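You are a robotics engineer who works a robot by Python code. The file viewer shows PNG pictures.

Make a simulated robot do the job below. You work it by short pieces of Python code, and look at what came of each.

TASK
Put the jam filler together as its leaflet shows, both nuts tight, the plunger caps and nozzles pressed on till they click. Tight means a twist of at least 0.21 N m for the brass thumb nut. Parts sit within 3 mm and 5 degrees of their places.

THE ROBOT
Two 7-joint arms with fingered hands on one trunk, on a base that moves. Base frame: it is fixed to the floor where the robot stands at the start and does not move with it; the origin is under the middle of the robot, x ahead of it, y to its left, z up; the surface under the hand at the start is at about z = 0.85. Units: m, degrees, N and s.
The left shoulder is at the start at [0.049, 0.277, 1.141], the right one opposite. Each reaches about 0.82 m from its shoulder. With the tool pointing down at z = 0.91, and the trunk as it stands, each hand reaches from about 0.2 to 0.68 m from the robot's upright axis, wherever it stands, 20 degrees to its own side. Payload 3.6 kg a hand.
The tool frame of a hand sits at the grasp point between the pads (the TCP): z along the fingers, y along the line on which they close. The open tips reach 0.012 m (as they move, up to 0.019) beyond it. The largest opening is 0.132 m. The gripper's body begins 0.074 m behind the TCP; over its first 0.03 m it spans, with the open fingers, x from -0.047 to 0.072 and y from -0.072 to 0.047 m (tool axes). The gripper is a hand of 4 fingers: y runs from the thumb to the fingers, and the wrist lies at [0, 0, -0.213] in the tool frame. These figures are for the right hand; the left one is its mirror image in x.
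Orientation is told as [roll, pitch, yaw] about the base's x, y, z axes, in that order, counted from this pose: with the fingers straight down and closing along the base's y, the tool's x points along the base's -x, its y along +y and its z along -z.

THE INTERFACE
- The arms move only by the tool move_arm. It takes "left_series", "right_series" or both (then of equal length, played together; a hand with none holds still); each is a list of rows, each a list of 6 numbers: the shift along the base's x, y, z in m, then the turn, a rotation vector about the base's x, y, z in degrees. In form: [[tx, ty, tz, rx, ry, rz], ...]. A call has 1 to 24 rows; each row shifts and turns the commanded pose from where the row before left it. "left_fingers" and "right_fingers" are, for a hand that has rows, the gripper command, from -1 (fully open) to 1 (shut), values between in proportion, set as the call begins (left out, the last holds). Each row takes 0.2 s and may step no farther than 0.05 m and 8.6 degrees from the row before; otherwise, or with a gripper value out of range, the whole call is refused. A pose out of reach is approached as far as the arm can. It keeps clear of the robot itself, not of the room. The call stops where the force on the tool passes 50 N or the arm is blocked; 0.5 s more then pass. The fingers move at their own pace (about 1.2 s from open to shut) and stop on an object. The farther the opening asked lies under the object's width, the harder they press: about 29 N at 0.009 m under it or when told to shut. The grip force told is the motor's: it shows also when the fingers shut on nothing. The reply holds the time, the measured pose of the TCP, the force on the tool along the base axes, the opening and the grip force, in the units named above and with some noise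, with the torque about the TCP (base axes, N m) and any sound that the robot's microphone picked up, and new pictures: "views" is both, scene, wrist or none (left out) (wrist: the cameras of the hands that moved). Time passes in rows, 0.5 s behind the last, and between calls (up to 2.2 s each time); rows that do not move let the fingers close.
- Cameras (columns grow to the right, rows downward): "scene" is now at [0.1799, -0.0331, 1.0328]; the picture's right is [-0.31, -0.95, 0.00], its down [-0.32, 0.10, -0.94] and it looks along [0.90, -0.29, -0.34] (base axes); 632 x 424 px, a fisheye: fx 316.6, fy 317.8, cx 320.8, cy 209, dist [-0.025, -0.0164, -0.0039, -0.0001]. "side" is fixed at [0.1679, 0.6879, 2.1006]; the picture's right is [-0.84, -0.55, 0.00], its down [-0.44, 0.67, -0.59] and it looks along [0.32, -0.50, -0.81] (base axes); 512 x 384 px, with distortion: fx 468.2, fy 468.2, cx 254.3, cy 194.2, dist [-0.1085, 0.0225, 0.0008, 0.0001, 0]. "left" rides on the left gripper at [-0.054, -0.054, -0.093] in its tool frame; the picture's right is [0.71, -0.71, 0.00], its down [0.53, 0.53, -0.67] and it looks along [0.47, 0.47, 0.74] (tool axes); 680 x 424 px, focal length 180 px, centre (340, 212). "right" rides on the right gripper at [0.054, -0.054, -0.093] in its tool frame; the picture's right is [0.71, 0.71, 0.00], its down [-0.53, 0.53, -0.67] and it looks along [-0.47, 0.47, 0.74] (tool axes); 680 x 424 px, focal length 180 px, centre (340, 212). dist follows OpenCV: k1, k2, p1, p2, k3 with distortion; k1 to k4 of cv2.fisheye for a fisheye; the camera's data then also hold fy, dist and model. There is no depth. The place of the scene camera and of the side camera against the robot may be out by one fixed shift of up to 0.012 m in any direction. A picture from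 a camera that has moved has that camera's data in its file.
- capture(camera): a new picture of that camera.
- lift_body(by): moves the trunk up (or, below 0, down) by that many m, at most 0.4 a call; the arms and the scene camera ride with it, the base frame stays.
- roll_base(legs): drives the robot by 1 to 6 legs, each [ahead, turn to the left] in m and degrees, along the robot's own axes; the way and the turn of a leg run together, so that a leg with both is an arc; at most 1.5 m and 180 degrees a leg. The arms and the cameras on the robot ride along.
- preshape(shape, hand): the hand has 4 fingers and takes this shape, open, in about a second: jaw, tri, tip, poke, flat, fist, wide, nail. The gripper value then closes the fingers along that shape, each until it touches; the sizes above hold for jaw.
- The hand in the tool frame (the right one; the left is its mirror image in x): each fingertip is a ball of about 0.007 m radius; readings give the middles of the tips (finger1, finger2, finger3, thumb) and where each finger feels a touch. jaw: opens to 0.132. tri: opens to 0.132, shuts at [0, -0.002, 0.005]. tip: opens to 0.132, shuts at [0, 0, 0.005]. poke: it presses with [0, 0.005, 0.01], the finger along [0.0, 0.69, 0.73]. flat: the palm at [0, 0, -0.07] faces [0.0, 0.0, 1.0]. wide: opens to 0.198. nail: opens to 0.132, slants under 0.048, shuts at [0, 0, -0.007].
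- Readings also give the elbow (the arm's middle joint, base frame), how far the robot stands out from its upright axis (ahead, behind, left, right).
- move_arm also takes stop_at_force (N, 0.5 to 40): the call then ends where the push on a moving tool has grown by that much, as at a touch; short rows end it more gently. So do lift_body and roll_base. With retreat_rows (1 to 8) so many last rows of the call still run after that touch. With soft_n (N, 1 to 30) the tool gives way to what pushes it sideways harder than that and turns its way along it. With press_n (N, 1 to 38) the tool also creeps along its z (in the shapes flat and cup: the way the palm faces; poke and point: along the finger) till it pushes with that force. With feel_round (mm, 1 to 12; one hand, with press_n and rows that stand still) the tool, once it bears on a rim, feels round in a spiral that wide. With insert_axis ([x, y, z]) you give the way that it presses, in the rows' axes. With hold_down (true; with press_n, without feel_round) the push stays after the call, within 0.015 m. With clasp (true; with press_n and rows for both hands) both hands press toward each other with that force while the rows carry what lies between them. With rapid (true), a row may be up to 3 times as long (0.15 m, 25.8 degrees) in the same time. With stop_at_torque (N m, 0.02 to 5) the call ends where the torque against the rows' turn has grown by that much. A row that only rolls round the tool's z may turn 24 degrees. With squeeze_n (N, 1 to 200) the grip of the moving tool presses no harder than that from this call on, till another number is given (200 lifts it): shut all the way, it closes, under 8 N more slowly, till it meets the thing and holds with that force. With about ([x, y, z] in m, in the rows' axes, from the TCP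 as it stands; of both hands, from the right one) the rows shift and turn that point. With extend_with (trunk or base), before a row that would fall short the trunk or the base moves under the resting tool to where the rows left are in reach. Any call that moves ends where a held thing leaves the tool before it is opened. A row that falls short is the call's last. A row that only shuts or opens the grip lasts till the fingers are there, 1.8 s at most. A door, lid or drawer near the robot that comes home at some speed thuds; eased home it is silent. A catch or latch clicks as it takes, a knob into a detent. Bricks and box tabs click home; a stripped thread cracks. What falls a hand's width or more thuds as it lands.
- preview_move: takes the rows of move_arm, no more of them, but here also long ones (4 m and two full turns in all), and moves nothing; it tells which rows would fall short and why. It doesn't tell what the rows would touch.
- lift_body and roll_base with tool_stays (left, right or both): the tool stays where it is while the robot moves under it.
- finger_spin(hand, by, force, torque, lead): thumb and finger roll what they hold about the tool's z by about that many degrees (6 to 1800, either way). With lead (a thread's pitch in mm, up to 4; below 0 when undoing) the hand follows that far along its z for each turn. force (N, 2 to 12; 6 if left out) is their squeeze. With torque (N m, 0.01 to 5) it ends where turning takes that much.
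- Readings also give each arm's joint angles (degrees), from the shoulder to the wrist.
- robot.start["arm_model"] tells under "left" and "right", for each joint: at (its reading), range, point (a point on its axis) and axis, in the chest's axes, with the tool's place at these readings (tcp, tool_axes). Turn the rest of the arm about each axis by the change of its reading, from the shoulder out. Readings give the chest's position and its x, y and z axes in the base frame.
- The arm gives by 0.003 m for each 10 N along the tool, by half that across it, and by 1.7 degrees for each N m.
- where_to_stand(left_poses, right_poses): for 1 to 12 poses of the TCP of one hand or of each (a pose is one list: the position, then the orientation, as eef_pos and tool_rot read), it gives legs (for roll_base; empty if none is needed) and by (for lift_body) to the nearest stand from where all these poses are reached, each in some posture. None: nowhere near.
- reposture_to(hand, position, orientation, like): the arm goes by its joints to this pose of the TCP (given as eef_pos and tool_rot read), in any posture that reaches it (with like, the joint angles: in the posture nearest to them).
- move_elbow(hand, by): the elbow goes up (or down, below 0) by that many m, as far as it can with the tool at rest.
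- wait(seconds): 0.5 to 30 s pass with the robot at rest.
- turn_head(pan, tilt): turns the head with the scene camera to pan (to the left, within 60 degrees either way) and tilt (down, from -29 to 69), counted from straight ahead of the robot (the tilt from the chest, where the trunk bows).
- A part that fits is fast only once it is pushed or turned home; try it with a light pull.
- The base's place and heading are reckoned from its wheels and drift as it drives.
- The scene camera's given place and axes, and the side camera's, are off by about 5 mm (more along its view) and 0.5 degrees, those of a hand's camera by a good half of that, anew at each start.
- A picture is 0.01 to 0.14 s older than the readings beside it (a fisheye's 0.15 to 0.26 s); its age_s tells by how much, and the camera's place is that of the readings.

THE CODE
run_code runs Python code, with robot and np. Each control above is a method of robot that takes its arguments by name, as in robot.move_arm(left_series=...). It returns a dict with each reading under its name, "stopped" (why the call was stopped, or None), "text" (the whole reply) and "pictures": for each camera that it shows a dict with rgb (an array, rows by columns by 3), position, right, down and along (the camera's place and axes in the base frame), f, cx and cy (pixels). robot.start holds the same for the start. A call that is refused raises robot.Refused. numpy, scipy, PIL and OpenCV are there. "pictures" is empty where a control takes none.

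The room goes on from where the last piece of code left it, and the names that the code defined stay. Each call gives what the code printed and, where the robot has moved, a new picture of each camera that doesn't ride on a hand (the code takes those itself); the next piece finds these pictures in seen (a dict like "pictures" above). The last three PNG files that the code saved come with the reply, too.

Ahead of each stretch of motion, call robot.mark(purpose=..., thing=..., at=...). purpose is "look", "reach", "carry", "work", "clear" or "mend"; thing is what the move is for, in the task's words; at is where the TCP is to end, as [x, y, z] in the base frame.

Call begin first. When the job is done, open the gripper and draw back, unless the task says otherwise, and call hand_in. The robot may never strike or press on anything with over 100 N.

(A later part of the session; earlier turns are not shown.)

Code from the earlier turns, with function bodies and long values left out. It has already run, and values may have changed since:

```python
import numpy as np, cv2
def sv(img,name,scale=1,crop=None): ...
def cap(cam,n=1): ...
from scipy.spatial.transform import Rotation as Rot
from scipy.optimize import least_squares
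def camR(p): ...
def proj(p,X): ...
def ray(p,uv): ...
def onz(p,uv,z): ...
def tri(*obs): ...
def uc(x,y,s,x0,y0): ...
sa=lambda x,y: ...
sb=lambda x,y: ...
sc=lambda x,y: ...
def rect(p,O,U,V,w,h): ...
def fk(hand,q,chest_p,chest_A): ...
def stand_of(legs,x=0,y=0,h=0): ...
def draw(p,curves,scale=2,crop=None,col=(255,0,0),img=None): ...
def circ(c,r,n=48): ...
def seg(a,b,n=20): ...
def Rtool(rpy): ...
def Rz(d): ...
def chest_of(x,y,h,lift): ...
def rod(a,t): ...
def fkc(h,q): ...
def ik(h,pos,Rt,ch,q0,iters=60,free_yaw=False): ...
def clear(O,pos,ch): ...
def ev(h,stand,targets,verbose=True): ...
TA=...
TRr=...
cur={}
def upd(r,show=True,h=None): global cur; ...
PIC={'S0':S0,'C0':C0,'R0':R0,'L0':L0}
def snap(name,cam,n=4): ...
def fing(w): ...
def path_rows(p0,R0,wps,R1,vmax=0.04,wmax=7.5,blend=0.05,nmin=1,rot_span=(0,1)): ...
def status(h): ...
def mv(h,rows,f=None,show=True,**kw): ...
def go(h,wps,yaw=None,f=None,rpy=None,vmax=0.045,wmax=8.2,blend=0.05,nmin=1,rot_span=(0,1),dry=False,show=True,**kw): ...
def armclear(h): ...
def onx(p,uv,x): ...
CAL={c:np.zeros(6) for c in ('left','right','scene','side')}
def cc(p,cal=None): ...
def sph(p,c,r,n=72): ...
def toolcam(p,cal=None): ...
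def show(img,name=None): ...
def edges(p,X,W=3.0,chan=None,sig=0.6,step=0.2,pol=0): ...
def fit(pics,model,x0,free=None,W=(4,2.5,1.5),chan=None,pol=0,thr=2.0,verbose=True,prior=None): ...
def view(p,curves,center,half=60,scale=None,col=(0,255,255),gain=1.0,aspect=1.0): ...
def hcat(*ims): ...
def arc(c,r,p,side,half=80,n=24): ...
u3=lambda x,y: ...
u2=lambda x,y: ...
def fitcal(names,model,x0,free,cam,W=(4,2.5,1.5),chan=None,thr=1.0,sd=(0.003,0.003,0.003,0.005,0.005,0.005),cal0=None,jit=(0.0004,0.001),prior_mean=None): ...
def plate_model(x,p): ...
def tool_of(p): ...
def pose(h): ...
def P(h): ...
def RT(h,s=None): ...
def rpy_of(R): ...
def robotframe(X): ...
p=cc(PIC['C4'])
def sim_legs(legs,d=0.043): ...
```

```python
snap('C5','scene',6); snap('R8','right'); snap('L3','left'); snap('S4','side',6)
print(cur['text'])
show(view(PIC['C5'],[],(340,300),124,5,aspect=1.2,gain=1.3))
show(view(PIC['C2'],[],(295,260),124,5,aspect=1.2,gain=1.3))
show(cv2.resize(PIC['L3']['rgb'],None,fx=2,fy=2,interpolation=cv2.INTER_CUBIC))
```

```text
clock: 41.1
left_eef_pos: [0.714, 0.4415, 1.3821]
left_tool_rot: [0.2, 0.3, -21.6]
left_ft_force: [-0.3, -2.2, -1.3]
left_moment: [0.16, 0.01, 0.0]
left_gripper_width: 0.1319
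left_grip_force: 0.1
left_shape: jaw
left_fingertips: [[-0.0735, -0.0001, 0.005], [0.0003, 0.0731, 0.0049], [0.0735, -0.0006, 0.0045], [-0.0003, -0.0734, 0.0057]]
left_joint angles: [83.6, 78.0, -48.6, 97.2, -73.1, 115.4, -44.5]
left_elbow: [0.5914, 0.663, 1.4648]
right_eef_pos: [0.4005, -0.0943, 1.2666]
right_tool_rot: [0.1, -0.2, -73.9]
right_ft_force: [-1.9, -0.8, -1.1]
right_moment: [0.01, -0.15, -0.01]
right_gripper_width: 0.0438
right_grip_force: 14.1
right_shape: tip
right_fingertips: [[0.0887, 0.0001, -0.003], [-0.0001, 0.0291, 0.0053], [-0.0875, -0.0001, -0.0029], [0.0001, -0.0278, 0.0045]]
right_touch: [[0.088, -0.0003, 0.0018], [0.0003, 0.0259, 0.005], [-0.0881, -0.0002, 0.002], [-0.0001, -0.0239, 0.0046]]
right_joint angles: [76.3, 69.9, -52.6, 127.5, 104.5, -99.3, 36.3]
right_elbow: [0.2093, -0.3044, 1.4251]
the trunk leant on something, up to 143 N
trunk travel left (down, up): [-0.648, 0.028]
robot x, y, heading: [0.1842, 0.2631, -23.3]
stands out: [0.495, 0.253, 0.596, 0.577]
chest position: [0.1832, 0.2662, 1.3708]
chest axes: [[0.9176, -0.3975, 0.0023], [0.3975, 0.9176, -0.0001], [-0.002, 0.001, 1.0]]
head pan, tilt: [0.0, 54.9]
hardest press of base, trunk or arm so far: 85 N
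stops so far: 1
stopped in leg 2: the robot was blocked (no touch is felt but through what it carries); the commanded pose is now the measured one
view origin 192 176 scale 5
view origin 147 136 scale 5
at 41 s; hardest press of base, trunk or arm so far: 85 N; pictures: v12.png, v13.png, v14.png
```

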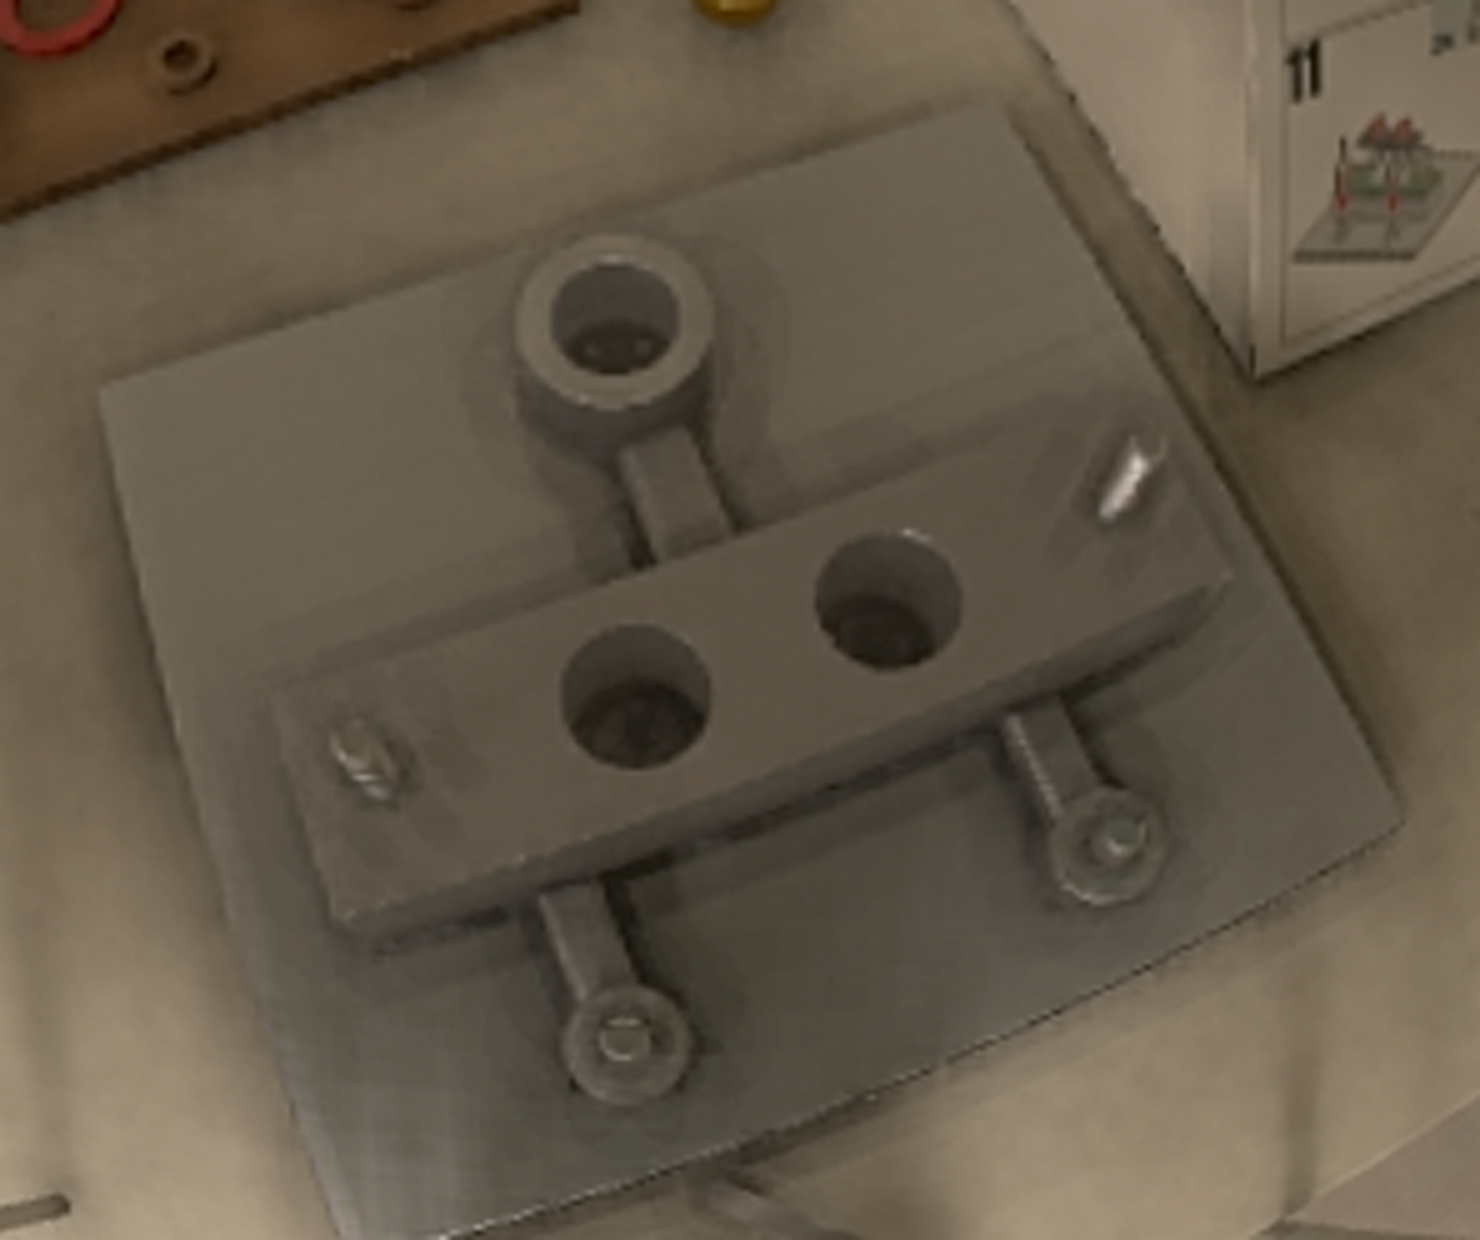

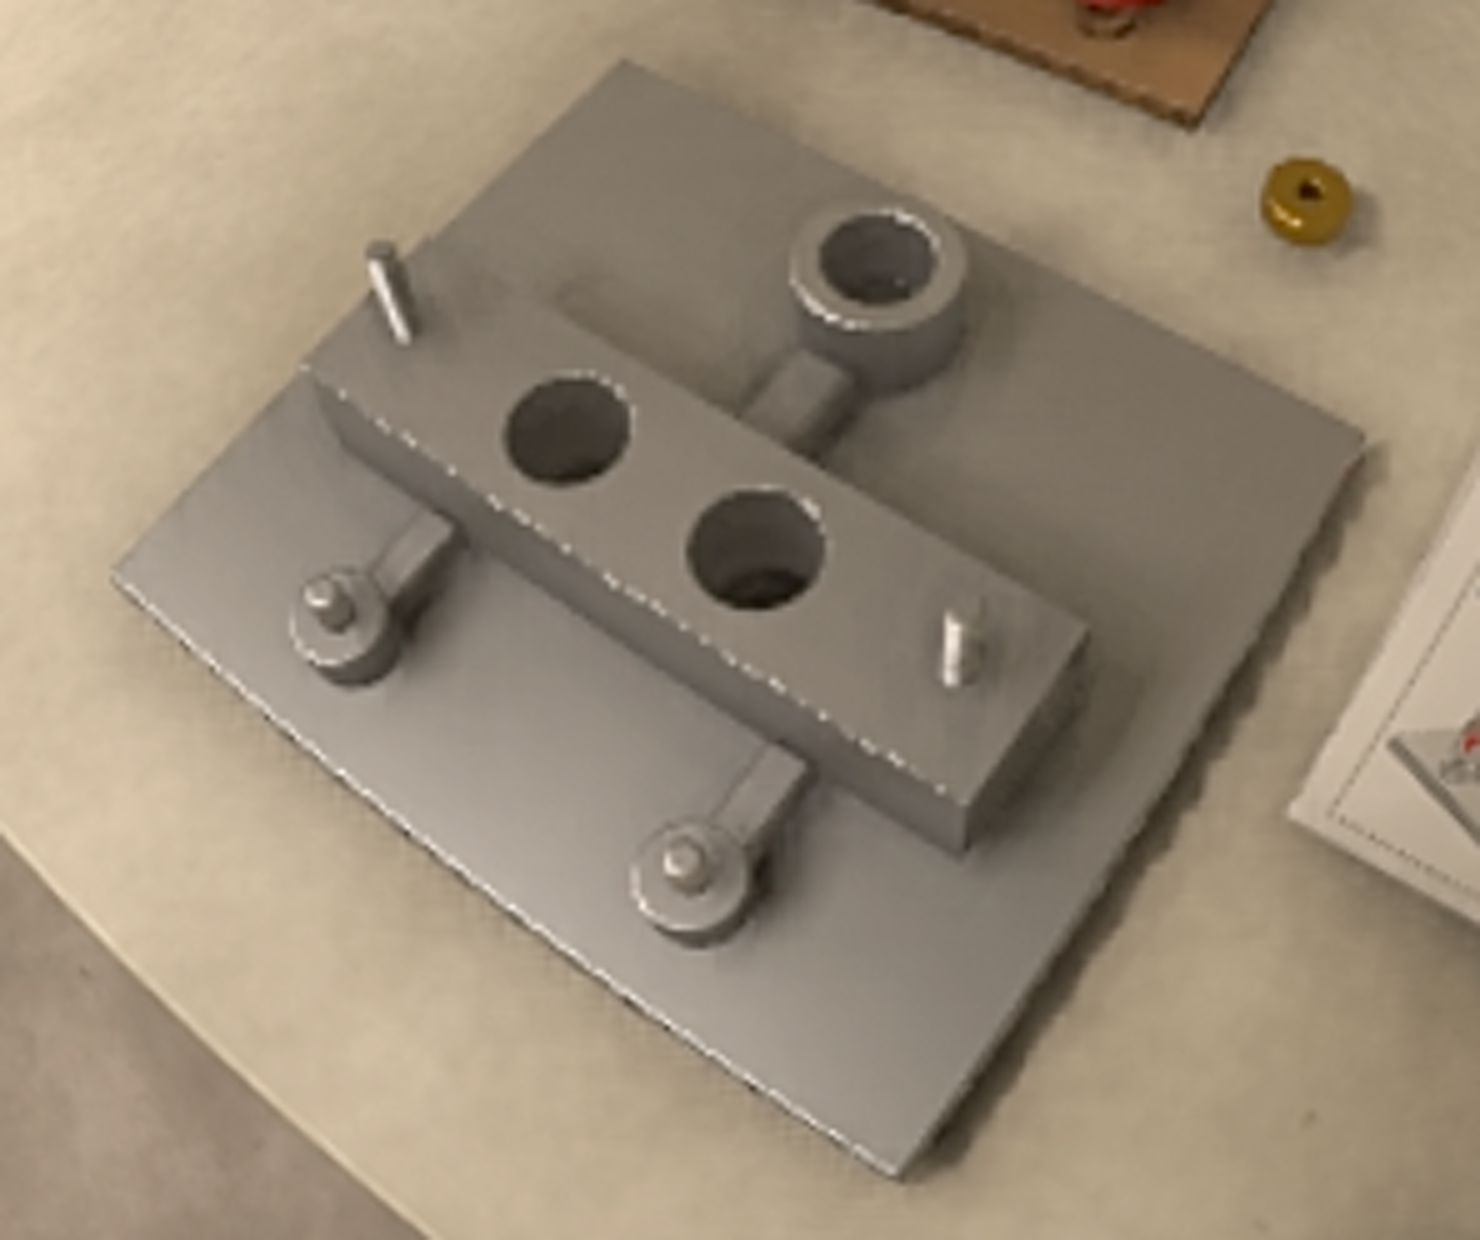

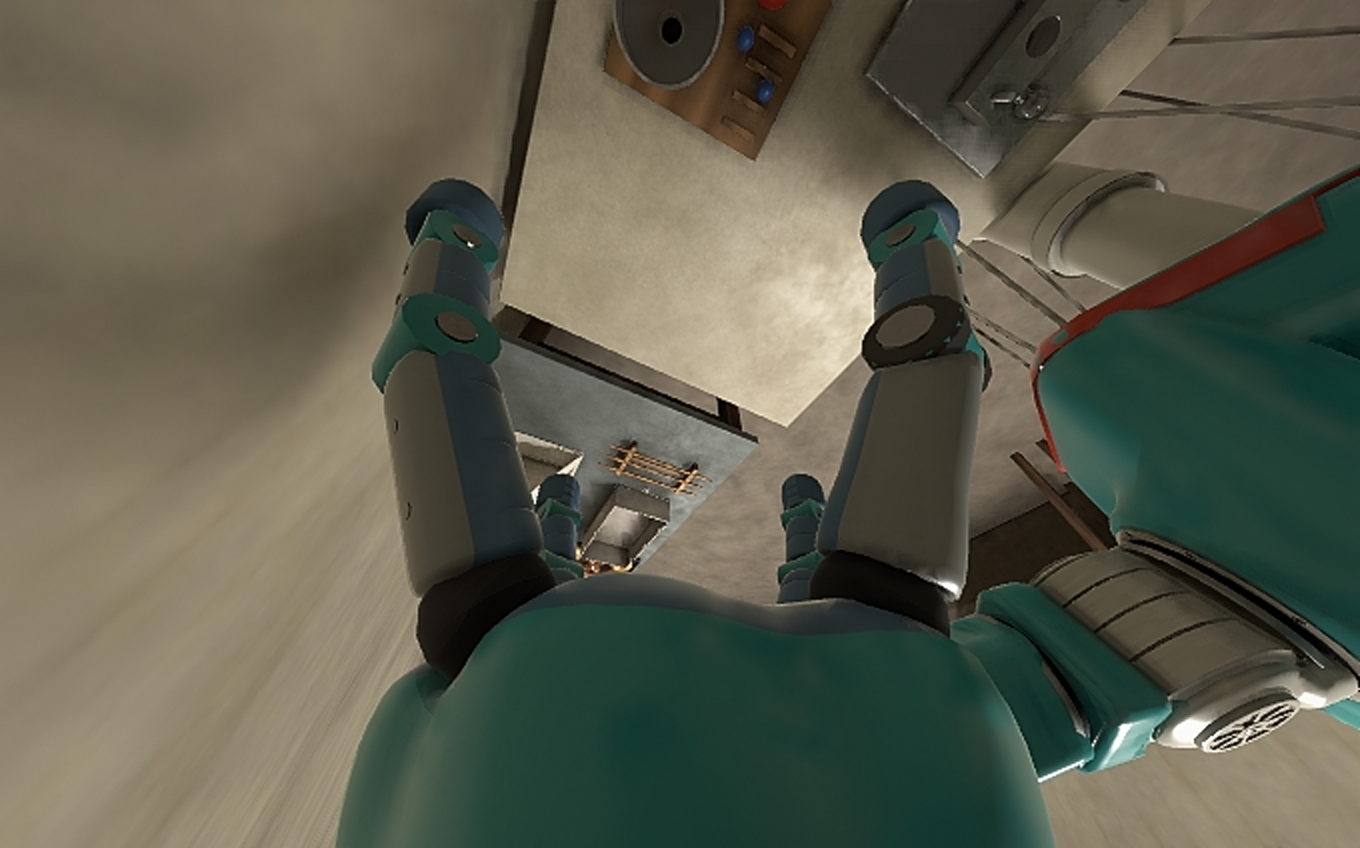

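```python
def plate_tool(x,p):
    # x: cx,cy,cz (top face, tool frame), rx,ry,rz, th
    R=Rot.from_rotvec(x[3:6]).as_matrix(); c=np.array(x[:3]); th=x[6]; L,W,d1,r1=0.0996,0.0251,0.028,0.0152
    t=np.radians(np.linspace(-75,75,20)); out=[]
    for s in (-1,1):
        o=R.T@(p['position']-c)-[s*d1,0,0]; a0=np.arctan2(o[1],o[0])
        out.append(np.stack([s*d1+r1*np.cos(a0+t),r1*np.sin(a0+t),0*t],1))
        out.append(np.stack([s*d1+r1*np.cos(a0+np.pi+t*.6),r1*np.sin(a0+np.pi+t*.6),0*t+th],1))
    out+=[seg([0.015,-W,th],[0.095,-W,th],30),seg([-0.06,-W,th],[-0.03,-W,th],8),seg([-0.095,W,0],[-0.02,W,0],16),seg([0.012,W,0],[0.04,W,0],10),seg([L,-W*.9,0],[L,-W*.2,0],8)]
    return [X@R.T+c for X in out]
ims=[]
for k in ('R6','R7','R8'):
    p=toolcam(PIC[k]); x=fit([p],plate_tool,[0,0,0.003,0,0,0,0.005],free=range(6) if k=='R6' else None,chan=(-1,1.3,-0.3),thr=0.7,W=(5,3,2,1.5)); ims.append(view(p,plate_tool(x,p),(385,145),135,3,gain=1.5))
show(hcat(*ims[1:]))
```

```text
fit [ 0.0004 -0.0004  0.0036  0.0052  0.0114  0.0017  0.005 ] n 151 mad 0.3
view origin 250 10 scale 3
fit [ 0.0012 -0.      0.005   0.0117 -0.0185  0.0345  0.0044] n 151 mad 0.29
view origin 250 10 scale 3
fit [-0.0001 -0.0006  0.0072  0.0027  0.0076  0.0059  0.0038] n 152 mad 0.13
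view origin 250 10 scale 3
at 41 s; hardest press of base, trunk or arm so far: 85 N; pictures: v15.png
```

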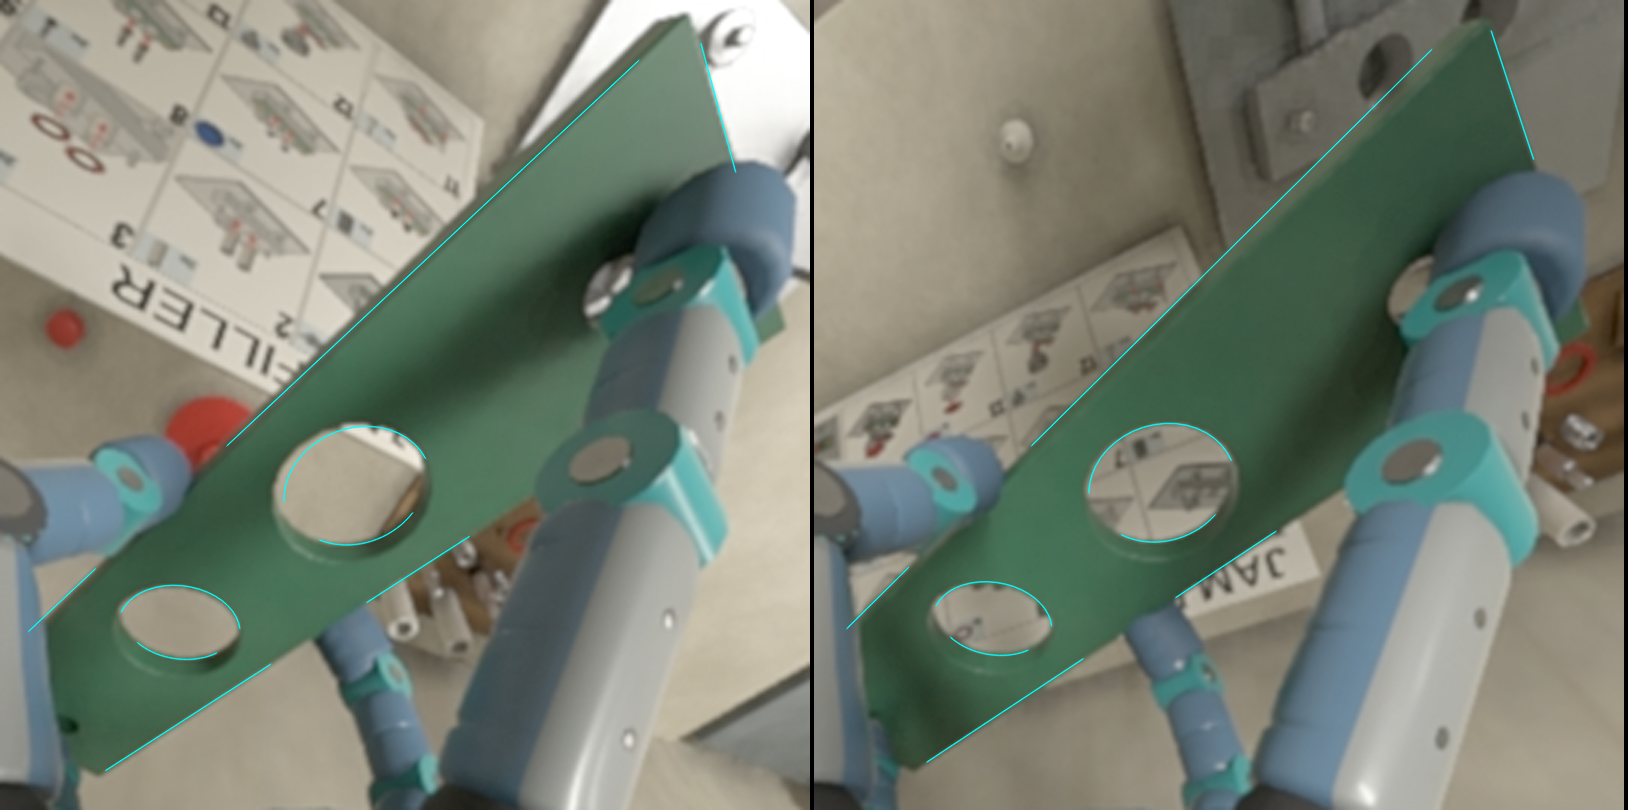

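```python
def U(s,x0,y0,d): return {k:uc(*v,s,x0,y0) for k,v in d.items()}
OBS={
'C5':U(5,192,176,dict(bFL=(101,385),bFR=(997,100),bNR=(1403,820),kFL=(274,693),kNL=(340,915),kNR=(1230,572),hL=(636,696),hR=(888,601),sock=(615,318),pL=(625,1040),pR=(1120,833),sL=(348,733),sR=(1148,440),leafBL=(1256,378))),
'C2':U(5,147,136,dict(bFL=(625,60),bFR=(1366,437),bNR=(903,1176),bNL=(110,577),kFL=(432,237),kNL=(303,367),kNR=(966,806),kFR=(1088,628),hL=(568,430),hR=(757,549),sock=(879,258),pL=(322,593),pR=(686,857),sL=(380,250),sR=(963,620),nut1=(1310,190),leafBL=(1290,815),tNR=(1192,118))),
'C0':U(6,0,130,dict(hL=(222,910),hR=(467,905),sR=(712,675),sock=(548,708),pR=(497,1272),bNR=(1120,1648),bFR=(1220,700),bFL=(245,775),kNR=(850,990),kFR=(928,800),nut1=(1047,582),ball1=(361,543),ball2=(241,608),tNL=(88,705),tNR=(895,602),bar1=(642,190),bar2=(838,155))),
'R1':U(2,0,0,dict(bFR=(675,142),bNR=(874,98),bFL=(705,333),hR=(795,221),hL=(794,266),sock=(725,254),nut1=(630,202),ball1=(628,373),ball2=(656,382),tNL=(678,401),tNR=(629,240),leafTL=(593,135),leafBL=(760,90),bar1=(535,369),bar2=(507,325))),
'L0':U(2,0,0,dict(bNL=(829,246),kNL=(838,158),kFL=(794,92),hL=(934,25),sL=(866,103),pL=(912,155),tNL=(461,54))),
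'L1':U(2,0,0,dict(bNL=(804,142),bNR=(1020,93),hL=(918,14))),
'L3':U(2,0,0,dict(bFL=(866,73),bNL=(985,177),hL=(1043,37),tNL=(755,160),ball1=(746,39),ball2=(765,90))),
'R0':U(2,0,0,dict(leafBL=(725,319),bNL=(968,433),sock=(772,465),noz1=(774,148))),
'S0':{**U(6,110,170,dict(hL=(1073,672),hR=(1139,583),sock=(945,543),bNR=(1403,570),bFR=(1010,343),bNL=(1115,990),ball1=(417,621),ball2=(455,712),tNL=(428,860),bar1=(322,305),bar2=(417,200))),**U(6,210,70,dict(noz1=(886,918),leafBL=(620,1008),leafTL=(390,552),leafTR=(839,66)))}}
OBS['C0'].update(noz1=uc(132,360,4,330,200),leafBL=uc(117,1128,4,200,20),leafTR=uc(1160,148,4,200,20))
OBS['C2'].update(U(2.5,0,0,dict(ball1=(757,233),ball2=(693,251),tNL=(609,262),bar1=(925,121),bar2=(1015,147),leafTL=(1296,138),noz1=(1121,998))))
OBS['C5'].update(ball1=(172.3,182.3),ball2=(159.5,208.7),leafTL=(422,11),noz1=(545,263),leafTR=(584.5,36.5),nut1=(339.3,170))
STAND={'S0':0,'C0':0,'R0':0,'L0':0,'C2':1,'R1':1,'L1':1,'C5':2,'L3':2}
def todo(X,d): return Rz(np.degrees(d[2]))@X+[d[0],d[1],0]     # world -> odometry frame of a stand
def ba(OBS,STAND,verbose=True):
    names=sorted({k for o in OBS.values() for k in o if sum(k in oo for oo in OBS.values())>1}); ns=max(STAND.values()); cams=['scene','side','left','right']; pk=list(OBS)
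    X0=np.array([tri(*[(cc(PIC[k]),o[n]) for k,o in OBS.items() if n in o])[0] for n in names])
    def un(v):
        X=v[:X0.size].reshape(-1,3); i=X0.size; C={c:v[i+6*j:i+6*j+6] for j,c in enumerate(cams)}; i+=24; sh=v[i:i+3]; i+=3; D=np.vstack([np.zeros(3),v[i:i+3*ns].reshape(-1,3)]); i+=3*ns
        return X,C,sh,D,v[i:].reshape(-1,6)
    def res(v,detail=False):
        X,C,sh,D,J=un(v); out=[]; det=[]
        for j,(k,o) in enumerate(OBS.items()):
            p=cc(PIC[k],C[p_cam(k)]+J[j])
            if p_cam(k)=='scene': p['position']=p['position']+Rz(PIC[k]['state']['robot x, y, heading'][2])@sh
            for n,uv in o.items():
                if n in names:
                    r=proj(p,todo(X[names.index(n)],D[STAND[k]]))[0]-uv; out.append(r/0.5); det.append((k,n,r))
        out+=[C['scene']/[.004,.004,.007,.009,.009,.009],C['side']/[.01,.01,.012,.009,.009,.009],C['left']/[.003,.003,.003,.005,.005,.005],(C['right']-[0.0034,0,0,0,0,0])/[.0007,.003,.003,.005,.005,.005],sh/0.006,(J/[.0006,.0006,.0006,.0015,.0015,.0015]).ravel(),(D/[.05,.05,.1]).ravel()]
        # right camera: height from the touch on the plate; scene camera: the fingertips in the first picture
        out.append([(toolcam(PIC['R6'],C['right'])['position'][2]-toolcam(PIC['R6'],calR0)['position'][2]+0.003)/0.001])
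        p=cc(PIC['C0'],C['scene']+J[pk.index('C0')]); p['position']=p['position']+sh; s=PIC['C0']['state']; t,R=tool_of(PIC['R0'])
        T=np.array([[.073,0,.004],[0,.073,.004],[-.073,0,.004],[0,-.073,.004]])@R.T+t
        out.append(((proj(p,T)-np.array([uc(*q,6,195,0) for q in [(1000,187),(121,326),(606,376),(1267,348)]]))/1.2).ravel())
        return det if detail else np.concatenate(out)
    v0=np.r_[X0.ravel(),np.zeros(27+3*ns+6*len(OBS))]
    s=least_squares(res,v0,loss='soft_l1',f_scale=1.5,x_scale=1e-3); X,C,sh,D,J=un(s.x)
    if verbose:
        for c in cams: print(c,C[c])
        print('shift',sh,'drift',D[:,:2].round(4).tolist(),np.degrees(D[:,2]))
        det=res(s.x,True); print('rms',np.sqrt(np.mean([r@r for _,_,r in det])/2),[(k,n,r.round(1).tolist()) for k,n,r in det if np.linalg.norm(r)>1.3])
    return dict(zip(names,X)),C,sh,D
p_cam=lambda k: PIC[k]['cam']
calR0=CAL['right'].copy()
WP,Cb,shb,Db=ba(OBS,STAND)
for n,X in WP.items(): print(n,X,todo(X,Db[2]))
```

```text
scene [ 0.      0.0008  0.0028 -0.0037 -0.0125  0.0119]
side [-0.0051  0.004   0.0089 -0.006  -0.0018  0.0028]
left [ 0.0002  0.0011 -0.0008 -0.0051 -0.0031 -0.0047]
right [ 0.003   0.0024 -0.0019 -0.0026  0.0068 -0.0019]
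shift [ 0.0007  0.0008 -0.0059] drift [[0.0, 0.0], [-0.0012, -0.0004], [0.0064, 0.0111]] [ 0.     -0.0529 -0.9058]
rms 0.4804629401763199 [('C5', 'kFL', [-3.3, 0.2]), ('C2', 'sR', [0.6, -2.1]), ('L3', 'hL', [0.0, -1.4]), ('R0', 'sock', [0.0, 1.7])]
bFL [0.5413 0.2649 0.865 ] [0.5518 0.2674 0.865 ]
bFR [0.5314 0.0073 0.863 ] [0.5379 0.01   0.863 ]
bNL [0.315  0.2754 0.8642] [0.3256 0.2814 0.8642]
bNR [0.3044 0.017  0.8639] [0.311  0.0232 0.8639]
ball1 [0.6875 0.303  0.8708] [0.6986 0.3032 0.8708]
ball2 [0.6432 0.3303 0.8712] [0.6547 0.3312 0.8712]
bar1 [0.8009 0.2202 0.9441] [0.8106 0.2185 0.9441]
bar2 [0.8022 0.1456 0.9447] [0.8107 0.1439 0.9447]
hL [0.4038 0.1702 0.9046] [0.4128 0.1749 0.9046]
hR [0.4021 0.1142 0.9042] [0.4102 0.1189 0.9042]
kFL [0.4356 0.2439 0.8979] [0.4457 0.248  0.8979]
kFR [0.4239 0.0416 0.9029] [0.4309 0.0459 0.9029]
kNL [0.3835 0.2424 0.903 ] [0.3936 0.2473 0.903 ]
kNR [0.3745 0.0437 0.9037] [0.3815 0.0488 0.9037]
leafBL [ 0.4268 -0.0183  0.8529] [ 0.4328 -0.0139  0.8529]
leafTL [ 0.5776 -0.0254  1.1122] [ 0.5835 -0.0235  1.1122]
leafTR [ 0.5524 -0.4396  1.1129] [ 0.5517 -0.4372  1.1129]
noz1 [ 0.3279 -0.1036  0.9146] [ 0.3326 -0.0977  0.9146]
nut1 [0.6038 0.0541 0.8644] [0.611  0.0557 0.8644]
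pL [0.341  0.2003 0.8917] [0.3505 0.206  0.8917]
pR [0.3367 0.0901 0.8921] [0.3444 0.0959 0.8921]
sL [0.4076 0.2237 0.9374] [0.4174 0.2283 0.9374]
sR [0.3997 0.0601 0.9355] [0.407  0.0648 0.9355]
sock [0.4932 0.1384 0.8938] [0.5017 0.1417 0.8938]
tNL [0.6146 0.3947 0.8589] [0.6271 0.396  0.8589]
tNR [0.6192 0.0986 0.858 ] [0.627  0.0998 0.858 ]
at 41 s; hardest press of base, trunk or arm so far: 85 N; pictures: none, as the robot has not moved
```

```python
for c in Cb: CAL[c]=Cb[c].copy()
SH=shb.copy(); _cc=cc
def cc(p,cal=None):
    q=_cc(p,cal)
    if p['cam']=='scene' and cal is None: q['position']=q['position']+Rz(p['state']['robot x, y, heading'][2])@SH
    return q
robot.mark(purpose='mend',thing='green clamp plate',at=[0.5017,0.1417,0.902])
go('right',[[0.49,0.14,1.17],[0.5017,0.1417,1.05],[0.5017,0.1417,0.915]],yaw=-93,vmax=0.04,blend=0.07,rot_span=(0,0.6))
snap('R9','right',1); snap('C6','scene',1)
t=np.array([v for v in cur['right_touch'] if v is not None and len(v)==3]) if 'right_touch' in cur else None
print(cur.get('right_touch'),P('right'))
if not cur['stopped']:
    mv('right',[[0,0,-0.004]]*5,stop_at_force=3.0); print(P('right'))
snap('R10','right',2); snap('C7','scene',2)
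show(hcat(view(cc(PIC['R10']),[circ([0.5017,0.1417,0.894],0.022)],(370,160),150,3,gain=1.3),view(cc(PIC['C7']),[circ([0.5017,0.1417,0.894],0.022)],[0.5017,0.1417,0.894],110,4,gain=1.3)))
```

```text
t=41.7 stopped=stopped in row 1 (right hand): the arm was blocked; the commanded pose is now the measured one right pos=[0.4025, -0.0929, 1.2655] rot=[0.2, -0.3, -73.6] F=[0.2, -0.4, -1.1] M=[0.02, 0.0, 0.0] w=0.0438 grip=14.3 elbow=[0.2112, -0.3036, 1.4268] q=[76.2, 70.1, -52.5, 128.0, 104.3, -99.2, 36.5]
    right_fingertips: [[0.0882, -0.0003, -0.0009], [-0.0001, 0.0291, 0.0053], [-0.0874, 0.0008, -0.0014], [0.0001, -0.0278, 0.0045]]
    right_touch: [[0.0879, -0.0005, 0.0017], [0.0002, 0.0258, 0.0055], [-0.0879, 0.0001, 0.0028], [-0.0001, -0.0238, 0.0056]]
    right joints allow a turn about the tool's z of: [140.0, -210.0]
    the trunk leant on something, up to 59 N
    hardest press of base, trunk or arm so far: 85 N
    stops so far: 2
    stopped in row 1 (right hand): the arm was blocked; the commanded pose is now the measured one
[[0.0879, -0.0005, 0.0017], [0.0002, 0.0258, 0.0055], [-0.0879, 0.0001, 0.0028], [-0.0001, -0.0238, 0.0056]] [ 0.4016 -0.0917  1.2652]
view origin 220 10 scale 3
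view origin 207 128 scale 4
at 42 s; hardest press of base, trunk or arm so far: 85 N; pictures: scene, side, v16.png
```

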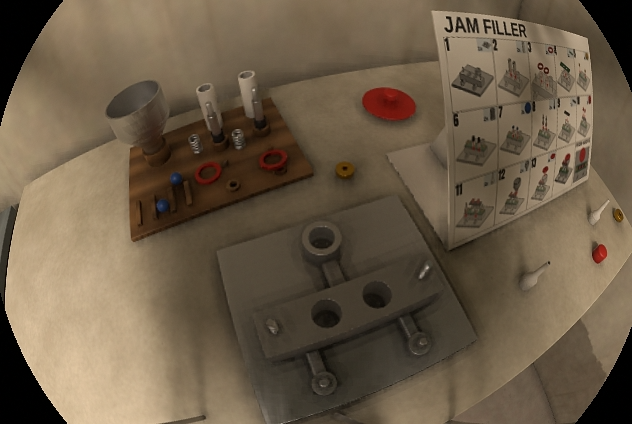

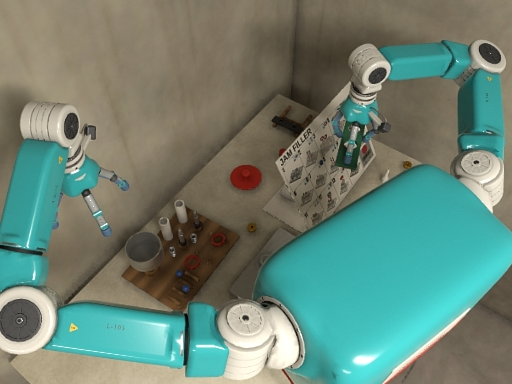

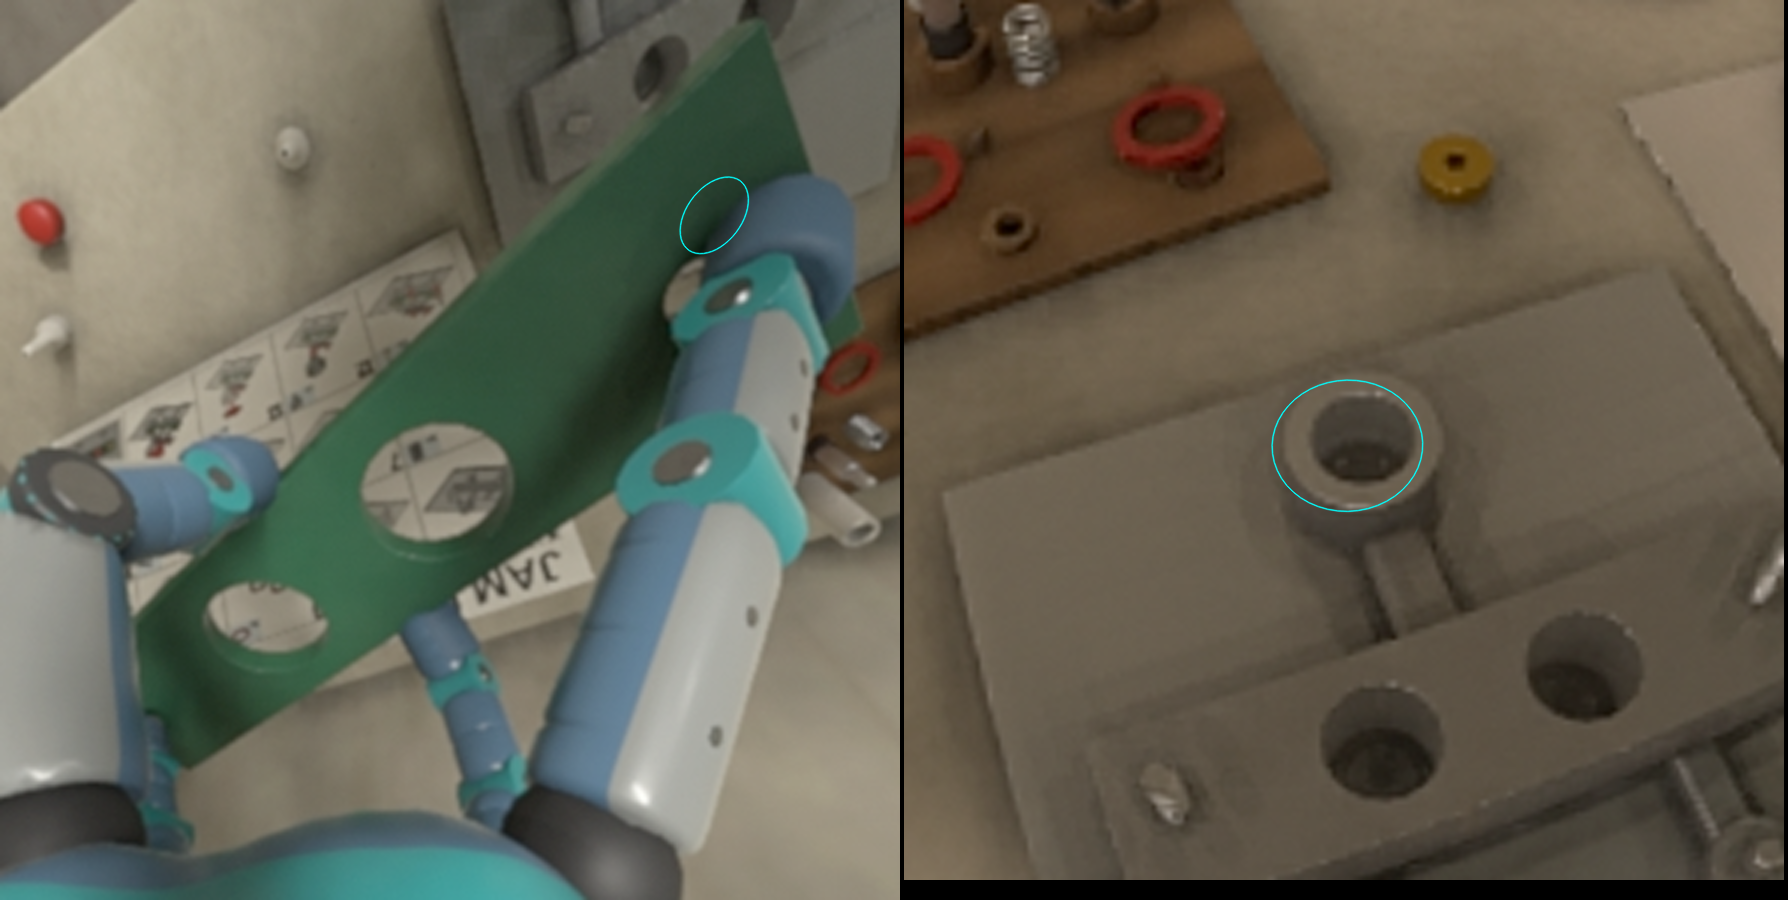

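```python
robot.mark(purpose='mend',thing='table edge',at=[0.36,-0.076,1.265])
print(cur['robot x, y, heading'])
upd(robot.roll_base(legs=[[-0.045,0]]),False); print(cur['robot x, y, heading'],cur['stopped']); status('right')
snap('C8','scene',3); snap('R11','right',2)
p=cc(PIC['C8'])
show(view(p,[circ(todo(WP[k],Db[2]),r) for k,r in (('sock',0.022),('hL',0.0145),('hR',0.0145))],[0.46,0.1417,0.894],110,4,gain=1.3))
```

```text
[0.1843, 0.2632, -22.9]
[0.1489, 0.2791, -23.7] None
t=43.2 stopped=None right pos=[0.3643, -0.0802, 1.2633] rot=[-0.1, 0.0, -73.9] F=[1.6, -0.8, -1.9] M=[0.02, 0.04, 0.0] w=0.0438 grip=14.0 elbow=[0.1668, -0.2852, 1.4262] q=[76.4, 69.8, -52.6, 127.6, 104.4, -99.3, 36.4]
    right_fingertips: [[0.0882, -0.0003, -0.0009], [-0.0001, 0.0291, 0.0053], [-0.0865, -0.0003, -0.0023], [0.0001, -0.0278, 0.0045]]
    right_touch: [[0.0874, -0.0002, 0.0024], [0.0004, 0.0263, 0.0046], [-0.0879, -0.0007, 0.0027], [-0.0003, -0.0243, 0.005]]
    the trunk leant on something, up to 29 N
    hardest press of base, trunk or arm so far: 85 N
    stops so far: 2
view origin 217 126 scale 4
at 43 s; hardest press of base, trunk or arm so far: 85 N; pictures: scene, side, v17.png
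```

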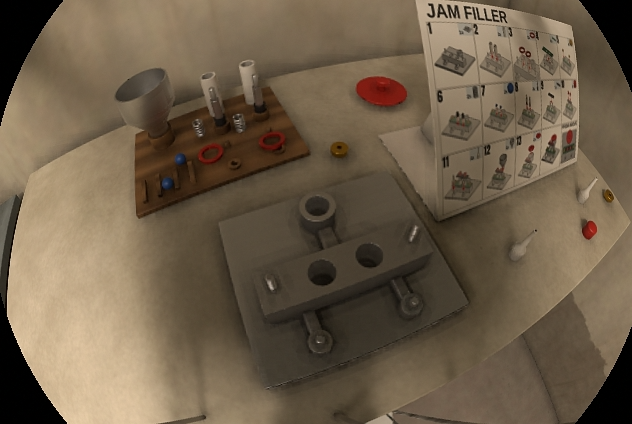

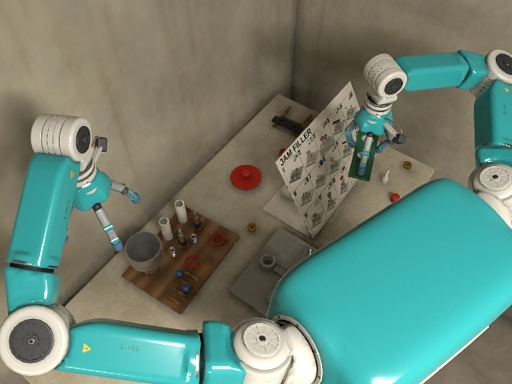

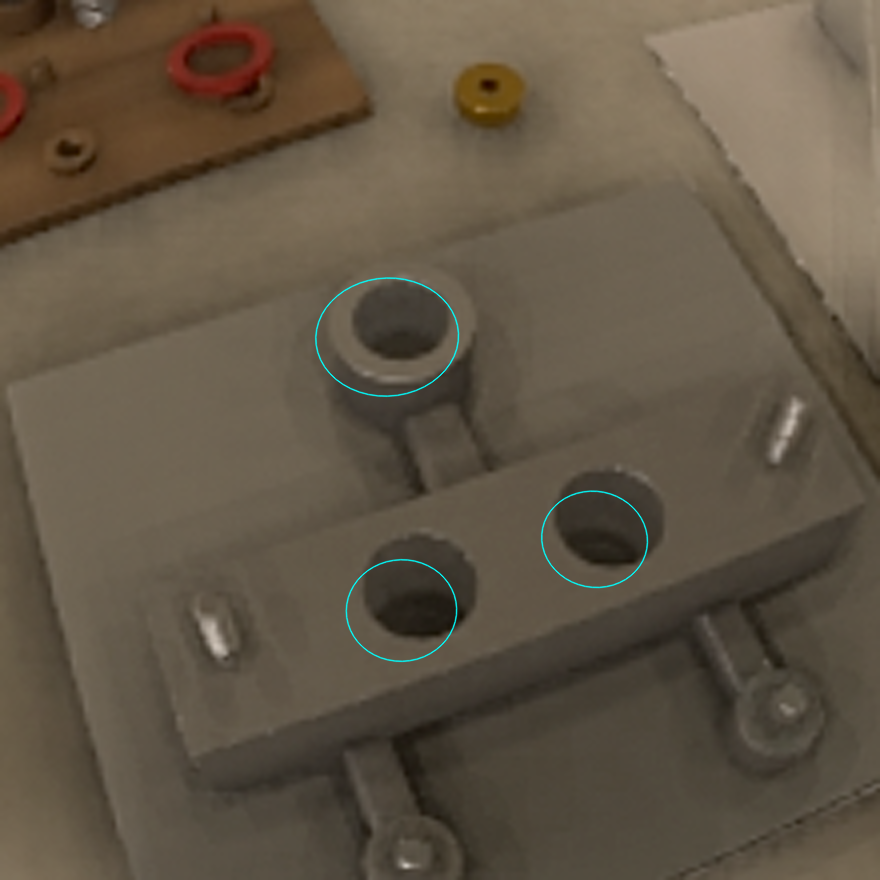

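```python
X=onz(p,uc(401,322,4,217,126),0.894); print(X); tgt=(X+todo(WP['sock'],Db[2]))/2*0+X+[-0.002,0.001,0]
robot.mark(purpose='mend',thing='green clamp plate',at=[tgt[0],tgt[1],0.902])
go('right',[[0.49,0.135,1.17],[tgt[0],tgt[1],1.05],[tgt[0],tgt[1],0.917]],yaw=-93,vmax=0.04,blend=0.07,rot_span=(0,0.6))
snap('R10','right',2); snap('C7','scene',3); print(P('right'))
show(hcat(view(cc(PIC['R10']),[circ(X,0.022)],(370,160),150,3,gain=1.3),view(cc(PIC['C7']),[circ(X,0.022),circ(X+[-0.089,0.0332,0.0106],0.0145),circ(X+[-0.0915,-0.0228,0.0106],0.0145)],X,110,4,gain=1.3)))
```

```text
[0.5041 0.1358 0.894 ]
t=46.6 stopped=None right pos=[0.4987, 0.1394, 0.9183] rot=[0.1, -0.4, -93.0] F=[-0.1, 0.7, -1.5] M=[0.0, -0.01, 0.01] w=0.0433 grip=14.5 elbow=[0.3323, -0.0733, 1.2372] q=[64.6, 9.4, -88.2, 74.4, 66.3, -71.4, 61.3]
    right_fingertips: [[0.0855, 0.0009, -0.0012], [-0.0001, 0.0291, 0.0053], [-0.0825, 0.0004, -0.0005], [0.0001, -0.0278, 0.0045]]
    right_touch: [[0.0858, -0.0005, 0.0025], [-0.0001, 0.0262, 0.0051], [-0.0868, 0.0, 0.0029], [-0.0002, -0.0238, 0.0053]]
    right joints allow a turn about the tool's z of: [140.0, -230.0]
    hardest press of base, trunk or arm so far: 85 N
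    stops so far: 2
[0.4993 0.1385 0.9176]
view origin 220 10 scale 3
view origin 207 94 scale 4
at 47 s; hardest press of base, trunk or arm so far: 85 N; pictures: scene, side, v18.png
```

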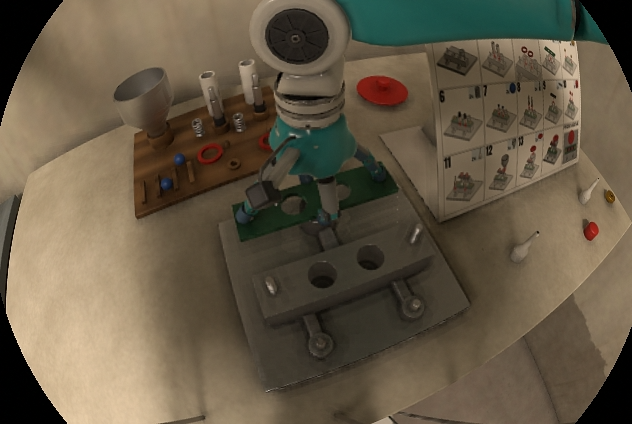

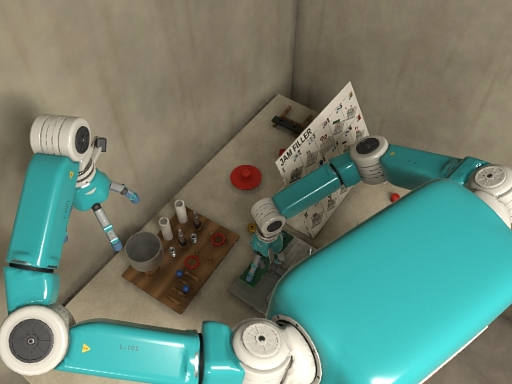

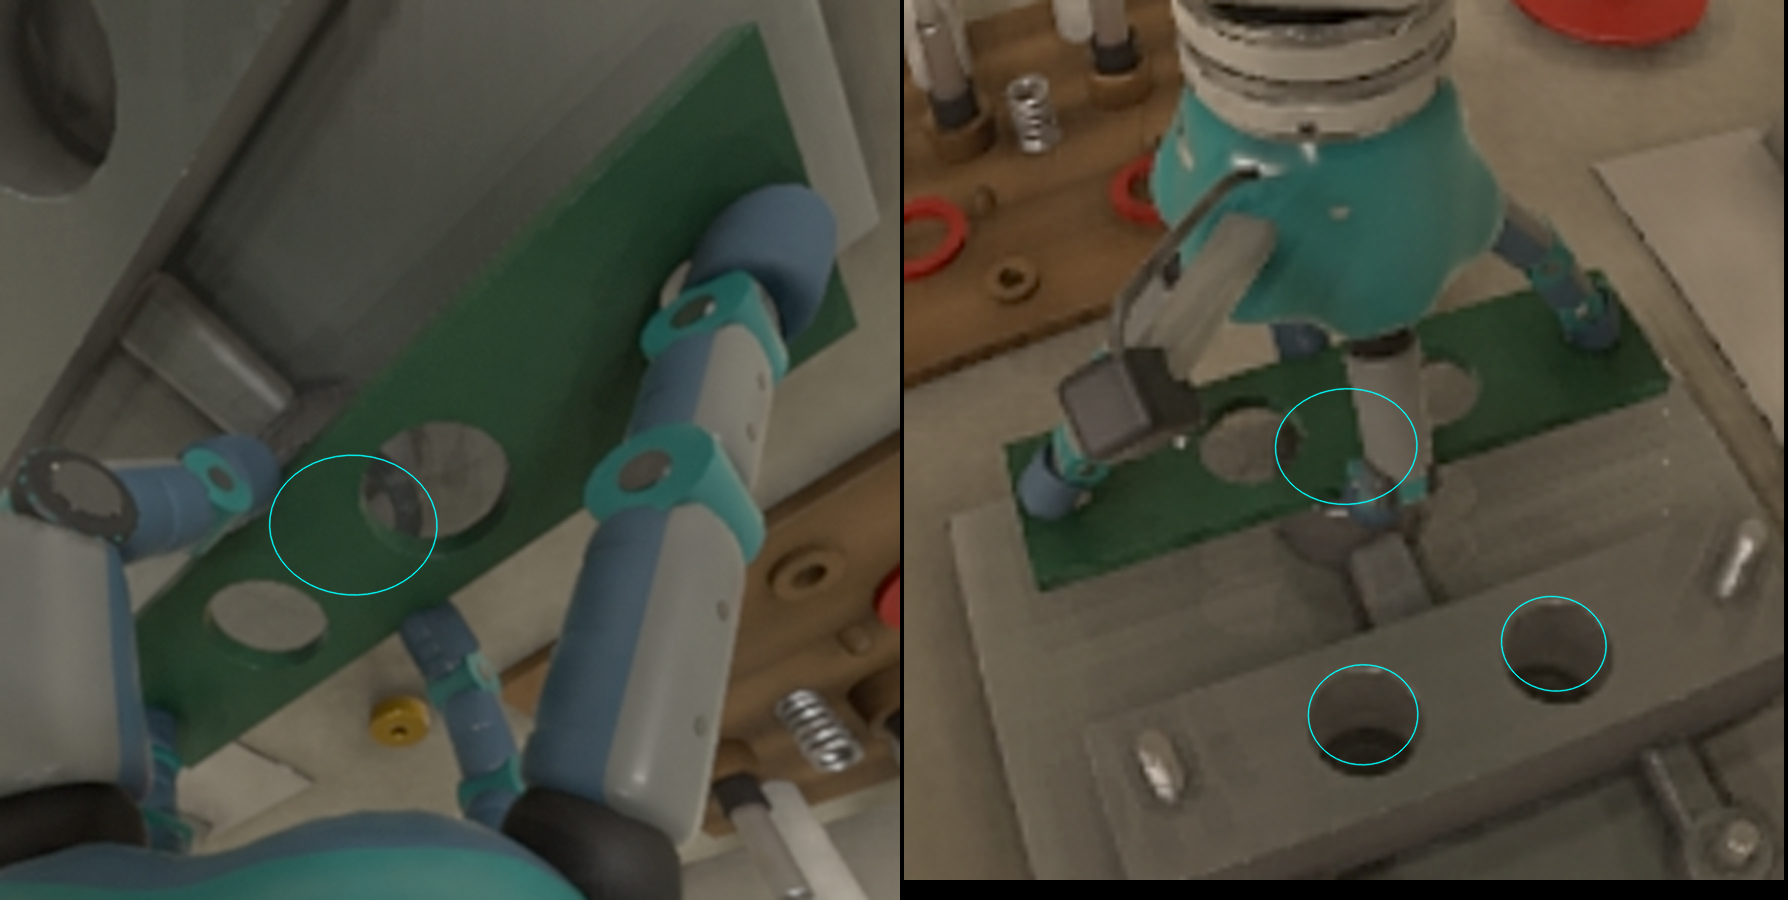

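```python
mv('right',[[0.001,-0.0017,-0.004],[0.001,-0.0017,-0.004],[0,0,-0.004],[0,0,-0.003],[0,0,-0.003],[0,0,-0.002]],stop_at_force=2.5); print(P('right'))
snap('R12','right',2); snap('C9','scene',3); X=np.array([0.501,0.135,0.894])
show(hcat(view(cc(PIC['R12']),[circ(X,0.022)],(370,160),150,3,gain=1.3),view(cc(PIC['C9']),[circ(X,0.022)],X,110,4,gain=1.3)))
```

```text
t=48.0 stopped=stopped in row 4 (right hand): the force on the tool changed by as much as was asked; the commanded pose now lies on the row's line, as far along as the tool got right pos=[0.4994, 0.1366, 0.9071] rot=[0.1, -0.4, -93.0] F=[-0.3, 0.9, -0.4] M=[0.05, 0.02, 0.04] w=0.0432 grip=13.8 elbow=[0.3309, -0.0712, 1.2303] q=[63.6, 8.9, -88.4, 72.1, 65.9, -70.3, 59.8]
    right_fingertips: [[0.0868, -0.0001, -0.0013], [-0.0001, 0.0291, 0.0053], [-0.0825, 0.0004, -0.0005], [0.0001, -0.0278, 0.0045]]
    right_touch: [[0.0873, 0.0003, 0.0034], [-0.0004, 0.0263, 0.005], [-0.0881, -0.0007, 0.0026], [0.0002, -0.0249, 0.0042]]
    right joints allow a turn about the tool's z of: [140.0, -230.0]
    hardest press of base, trunk or arm so far: 85 N
    stops so far: 2
    stopped in row 4 (right hand): the force on the tool changed by as much as was asked; the commanded pose now lies on the row's line, as far along as the tool got
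[0.5012 0.1352 0.9067]
view origin 220 10 scale 3
view origin 208 96 scale 4
at 48 s; hardest press of base, trunk or arm so far: 85 N; pictures: scene, side, v19.png
```

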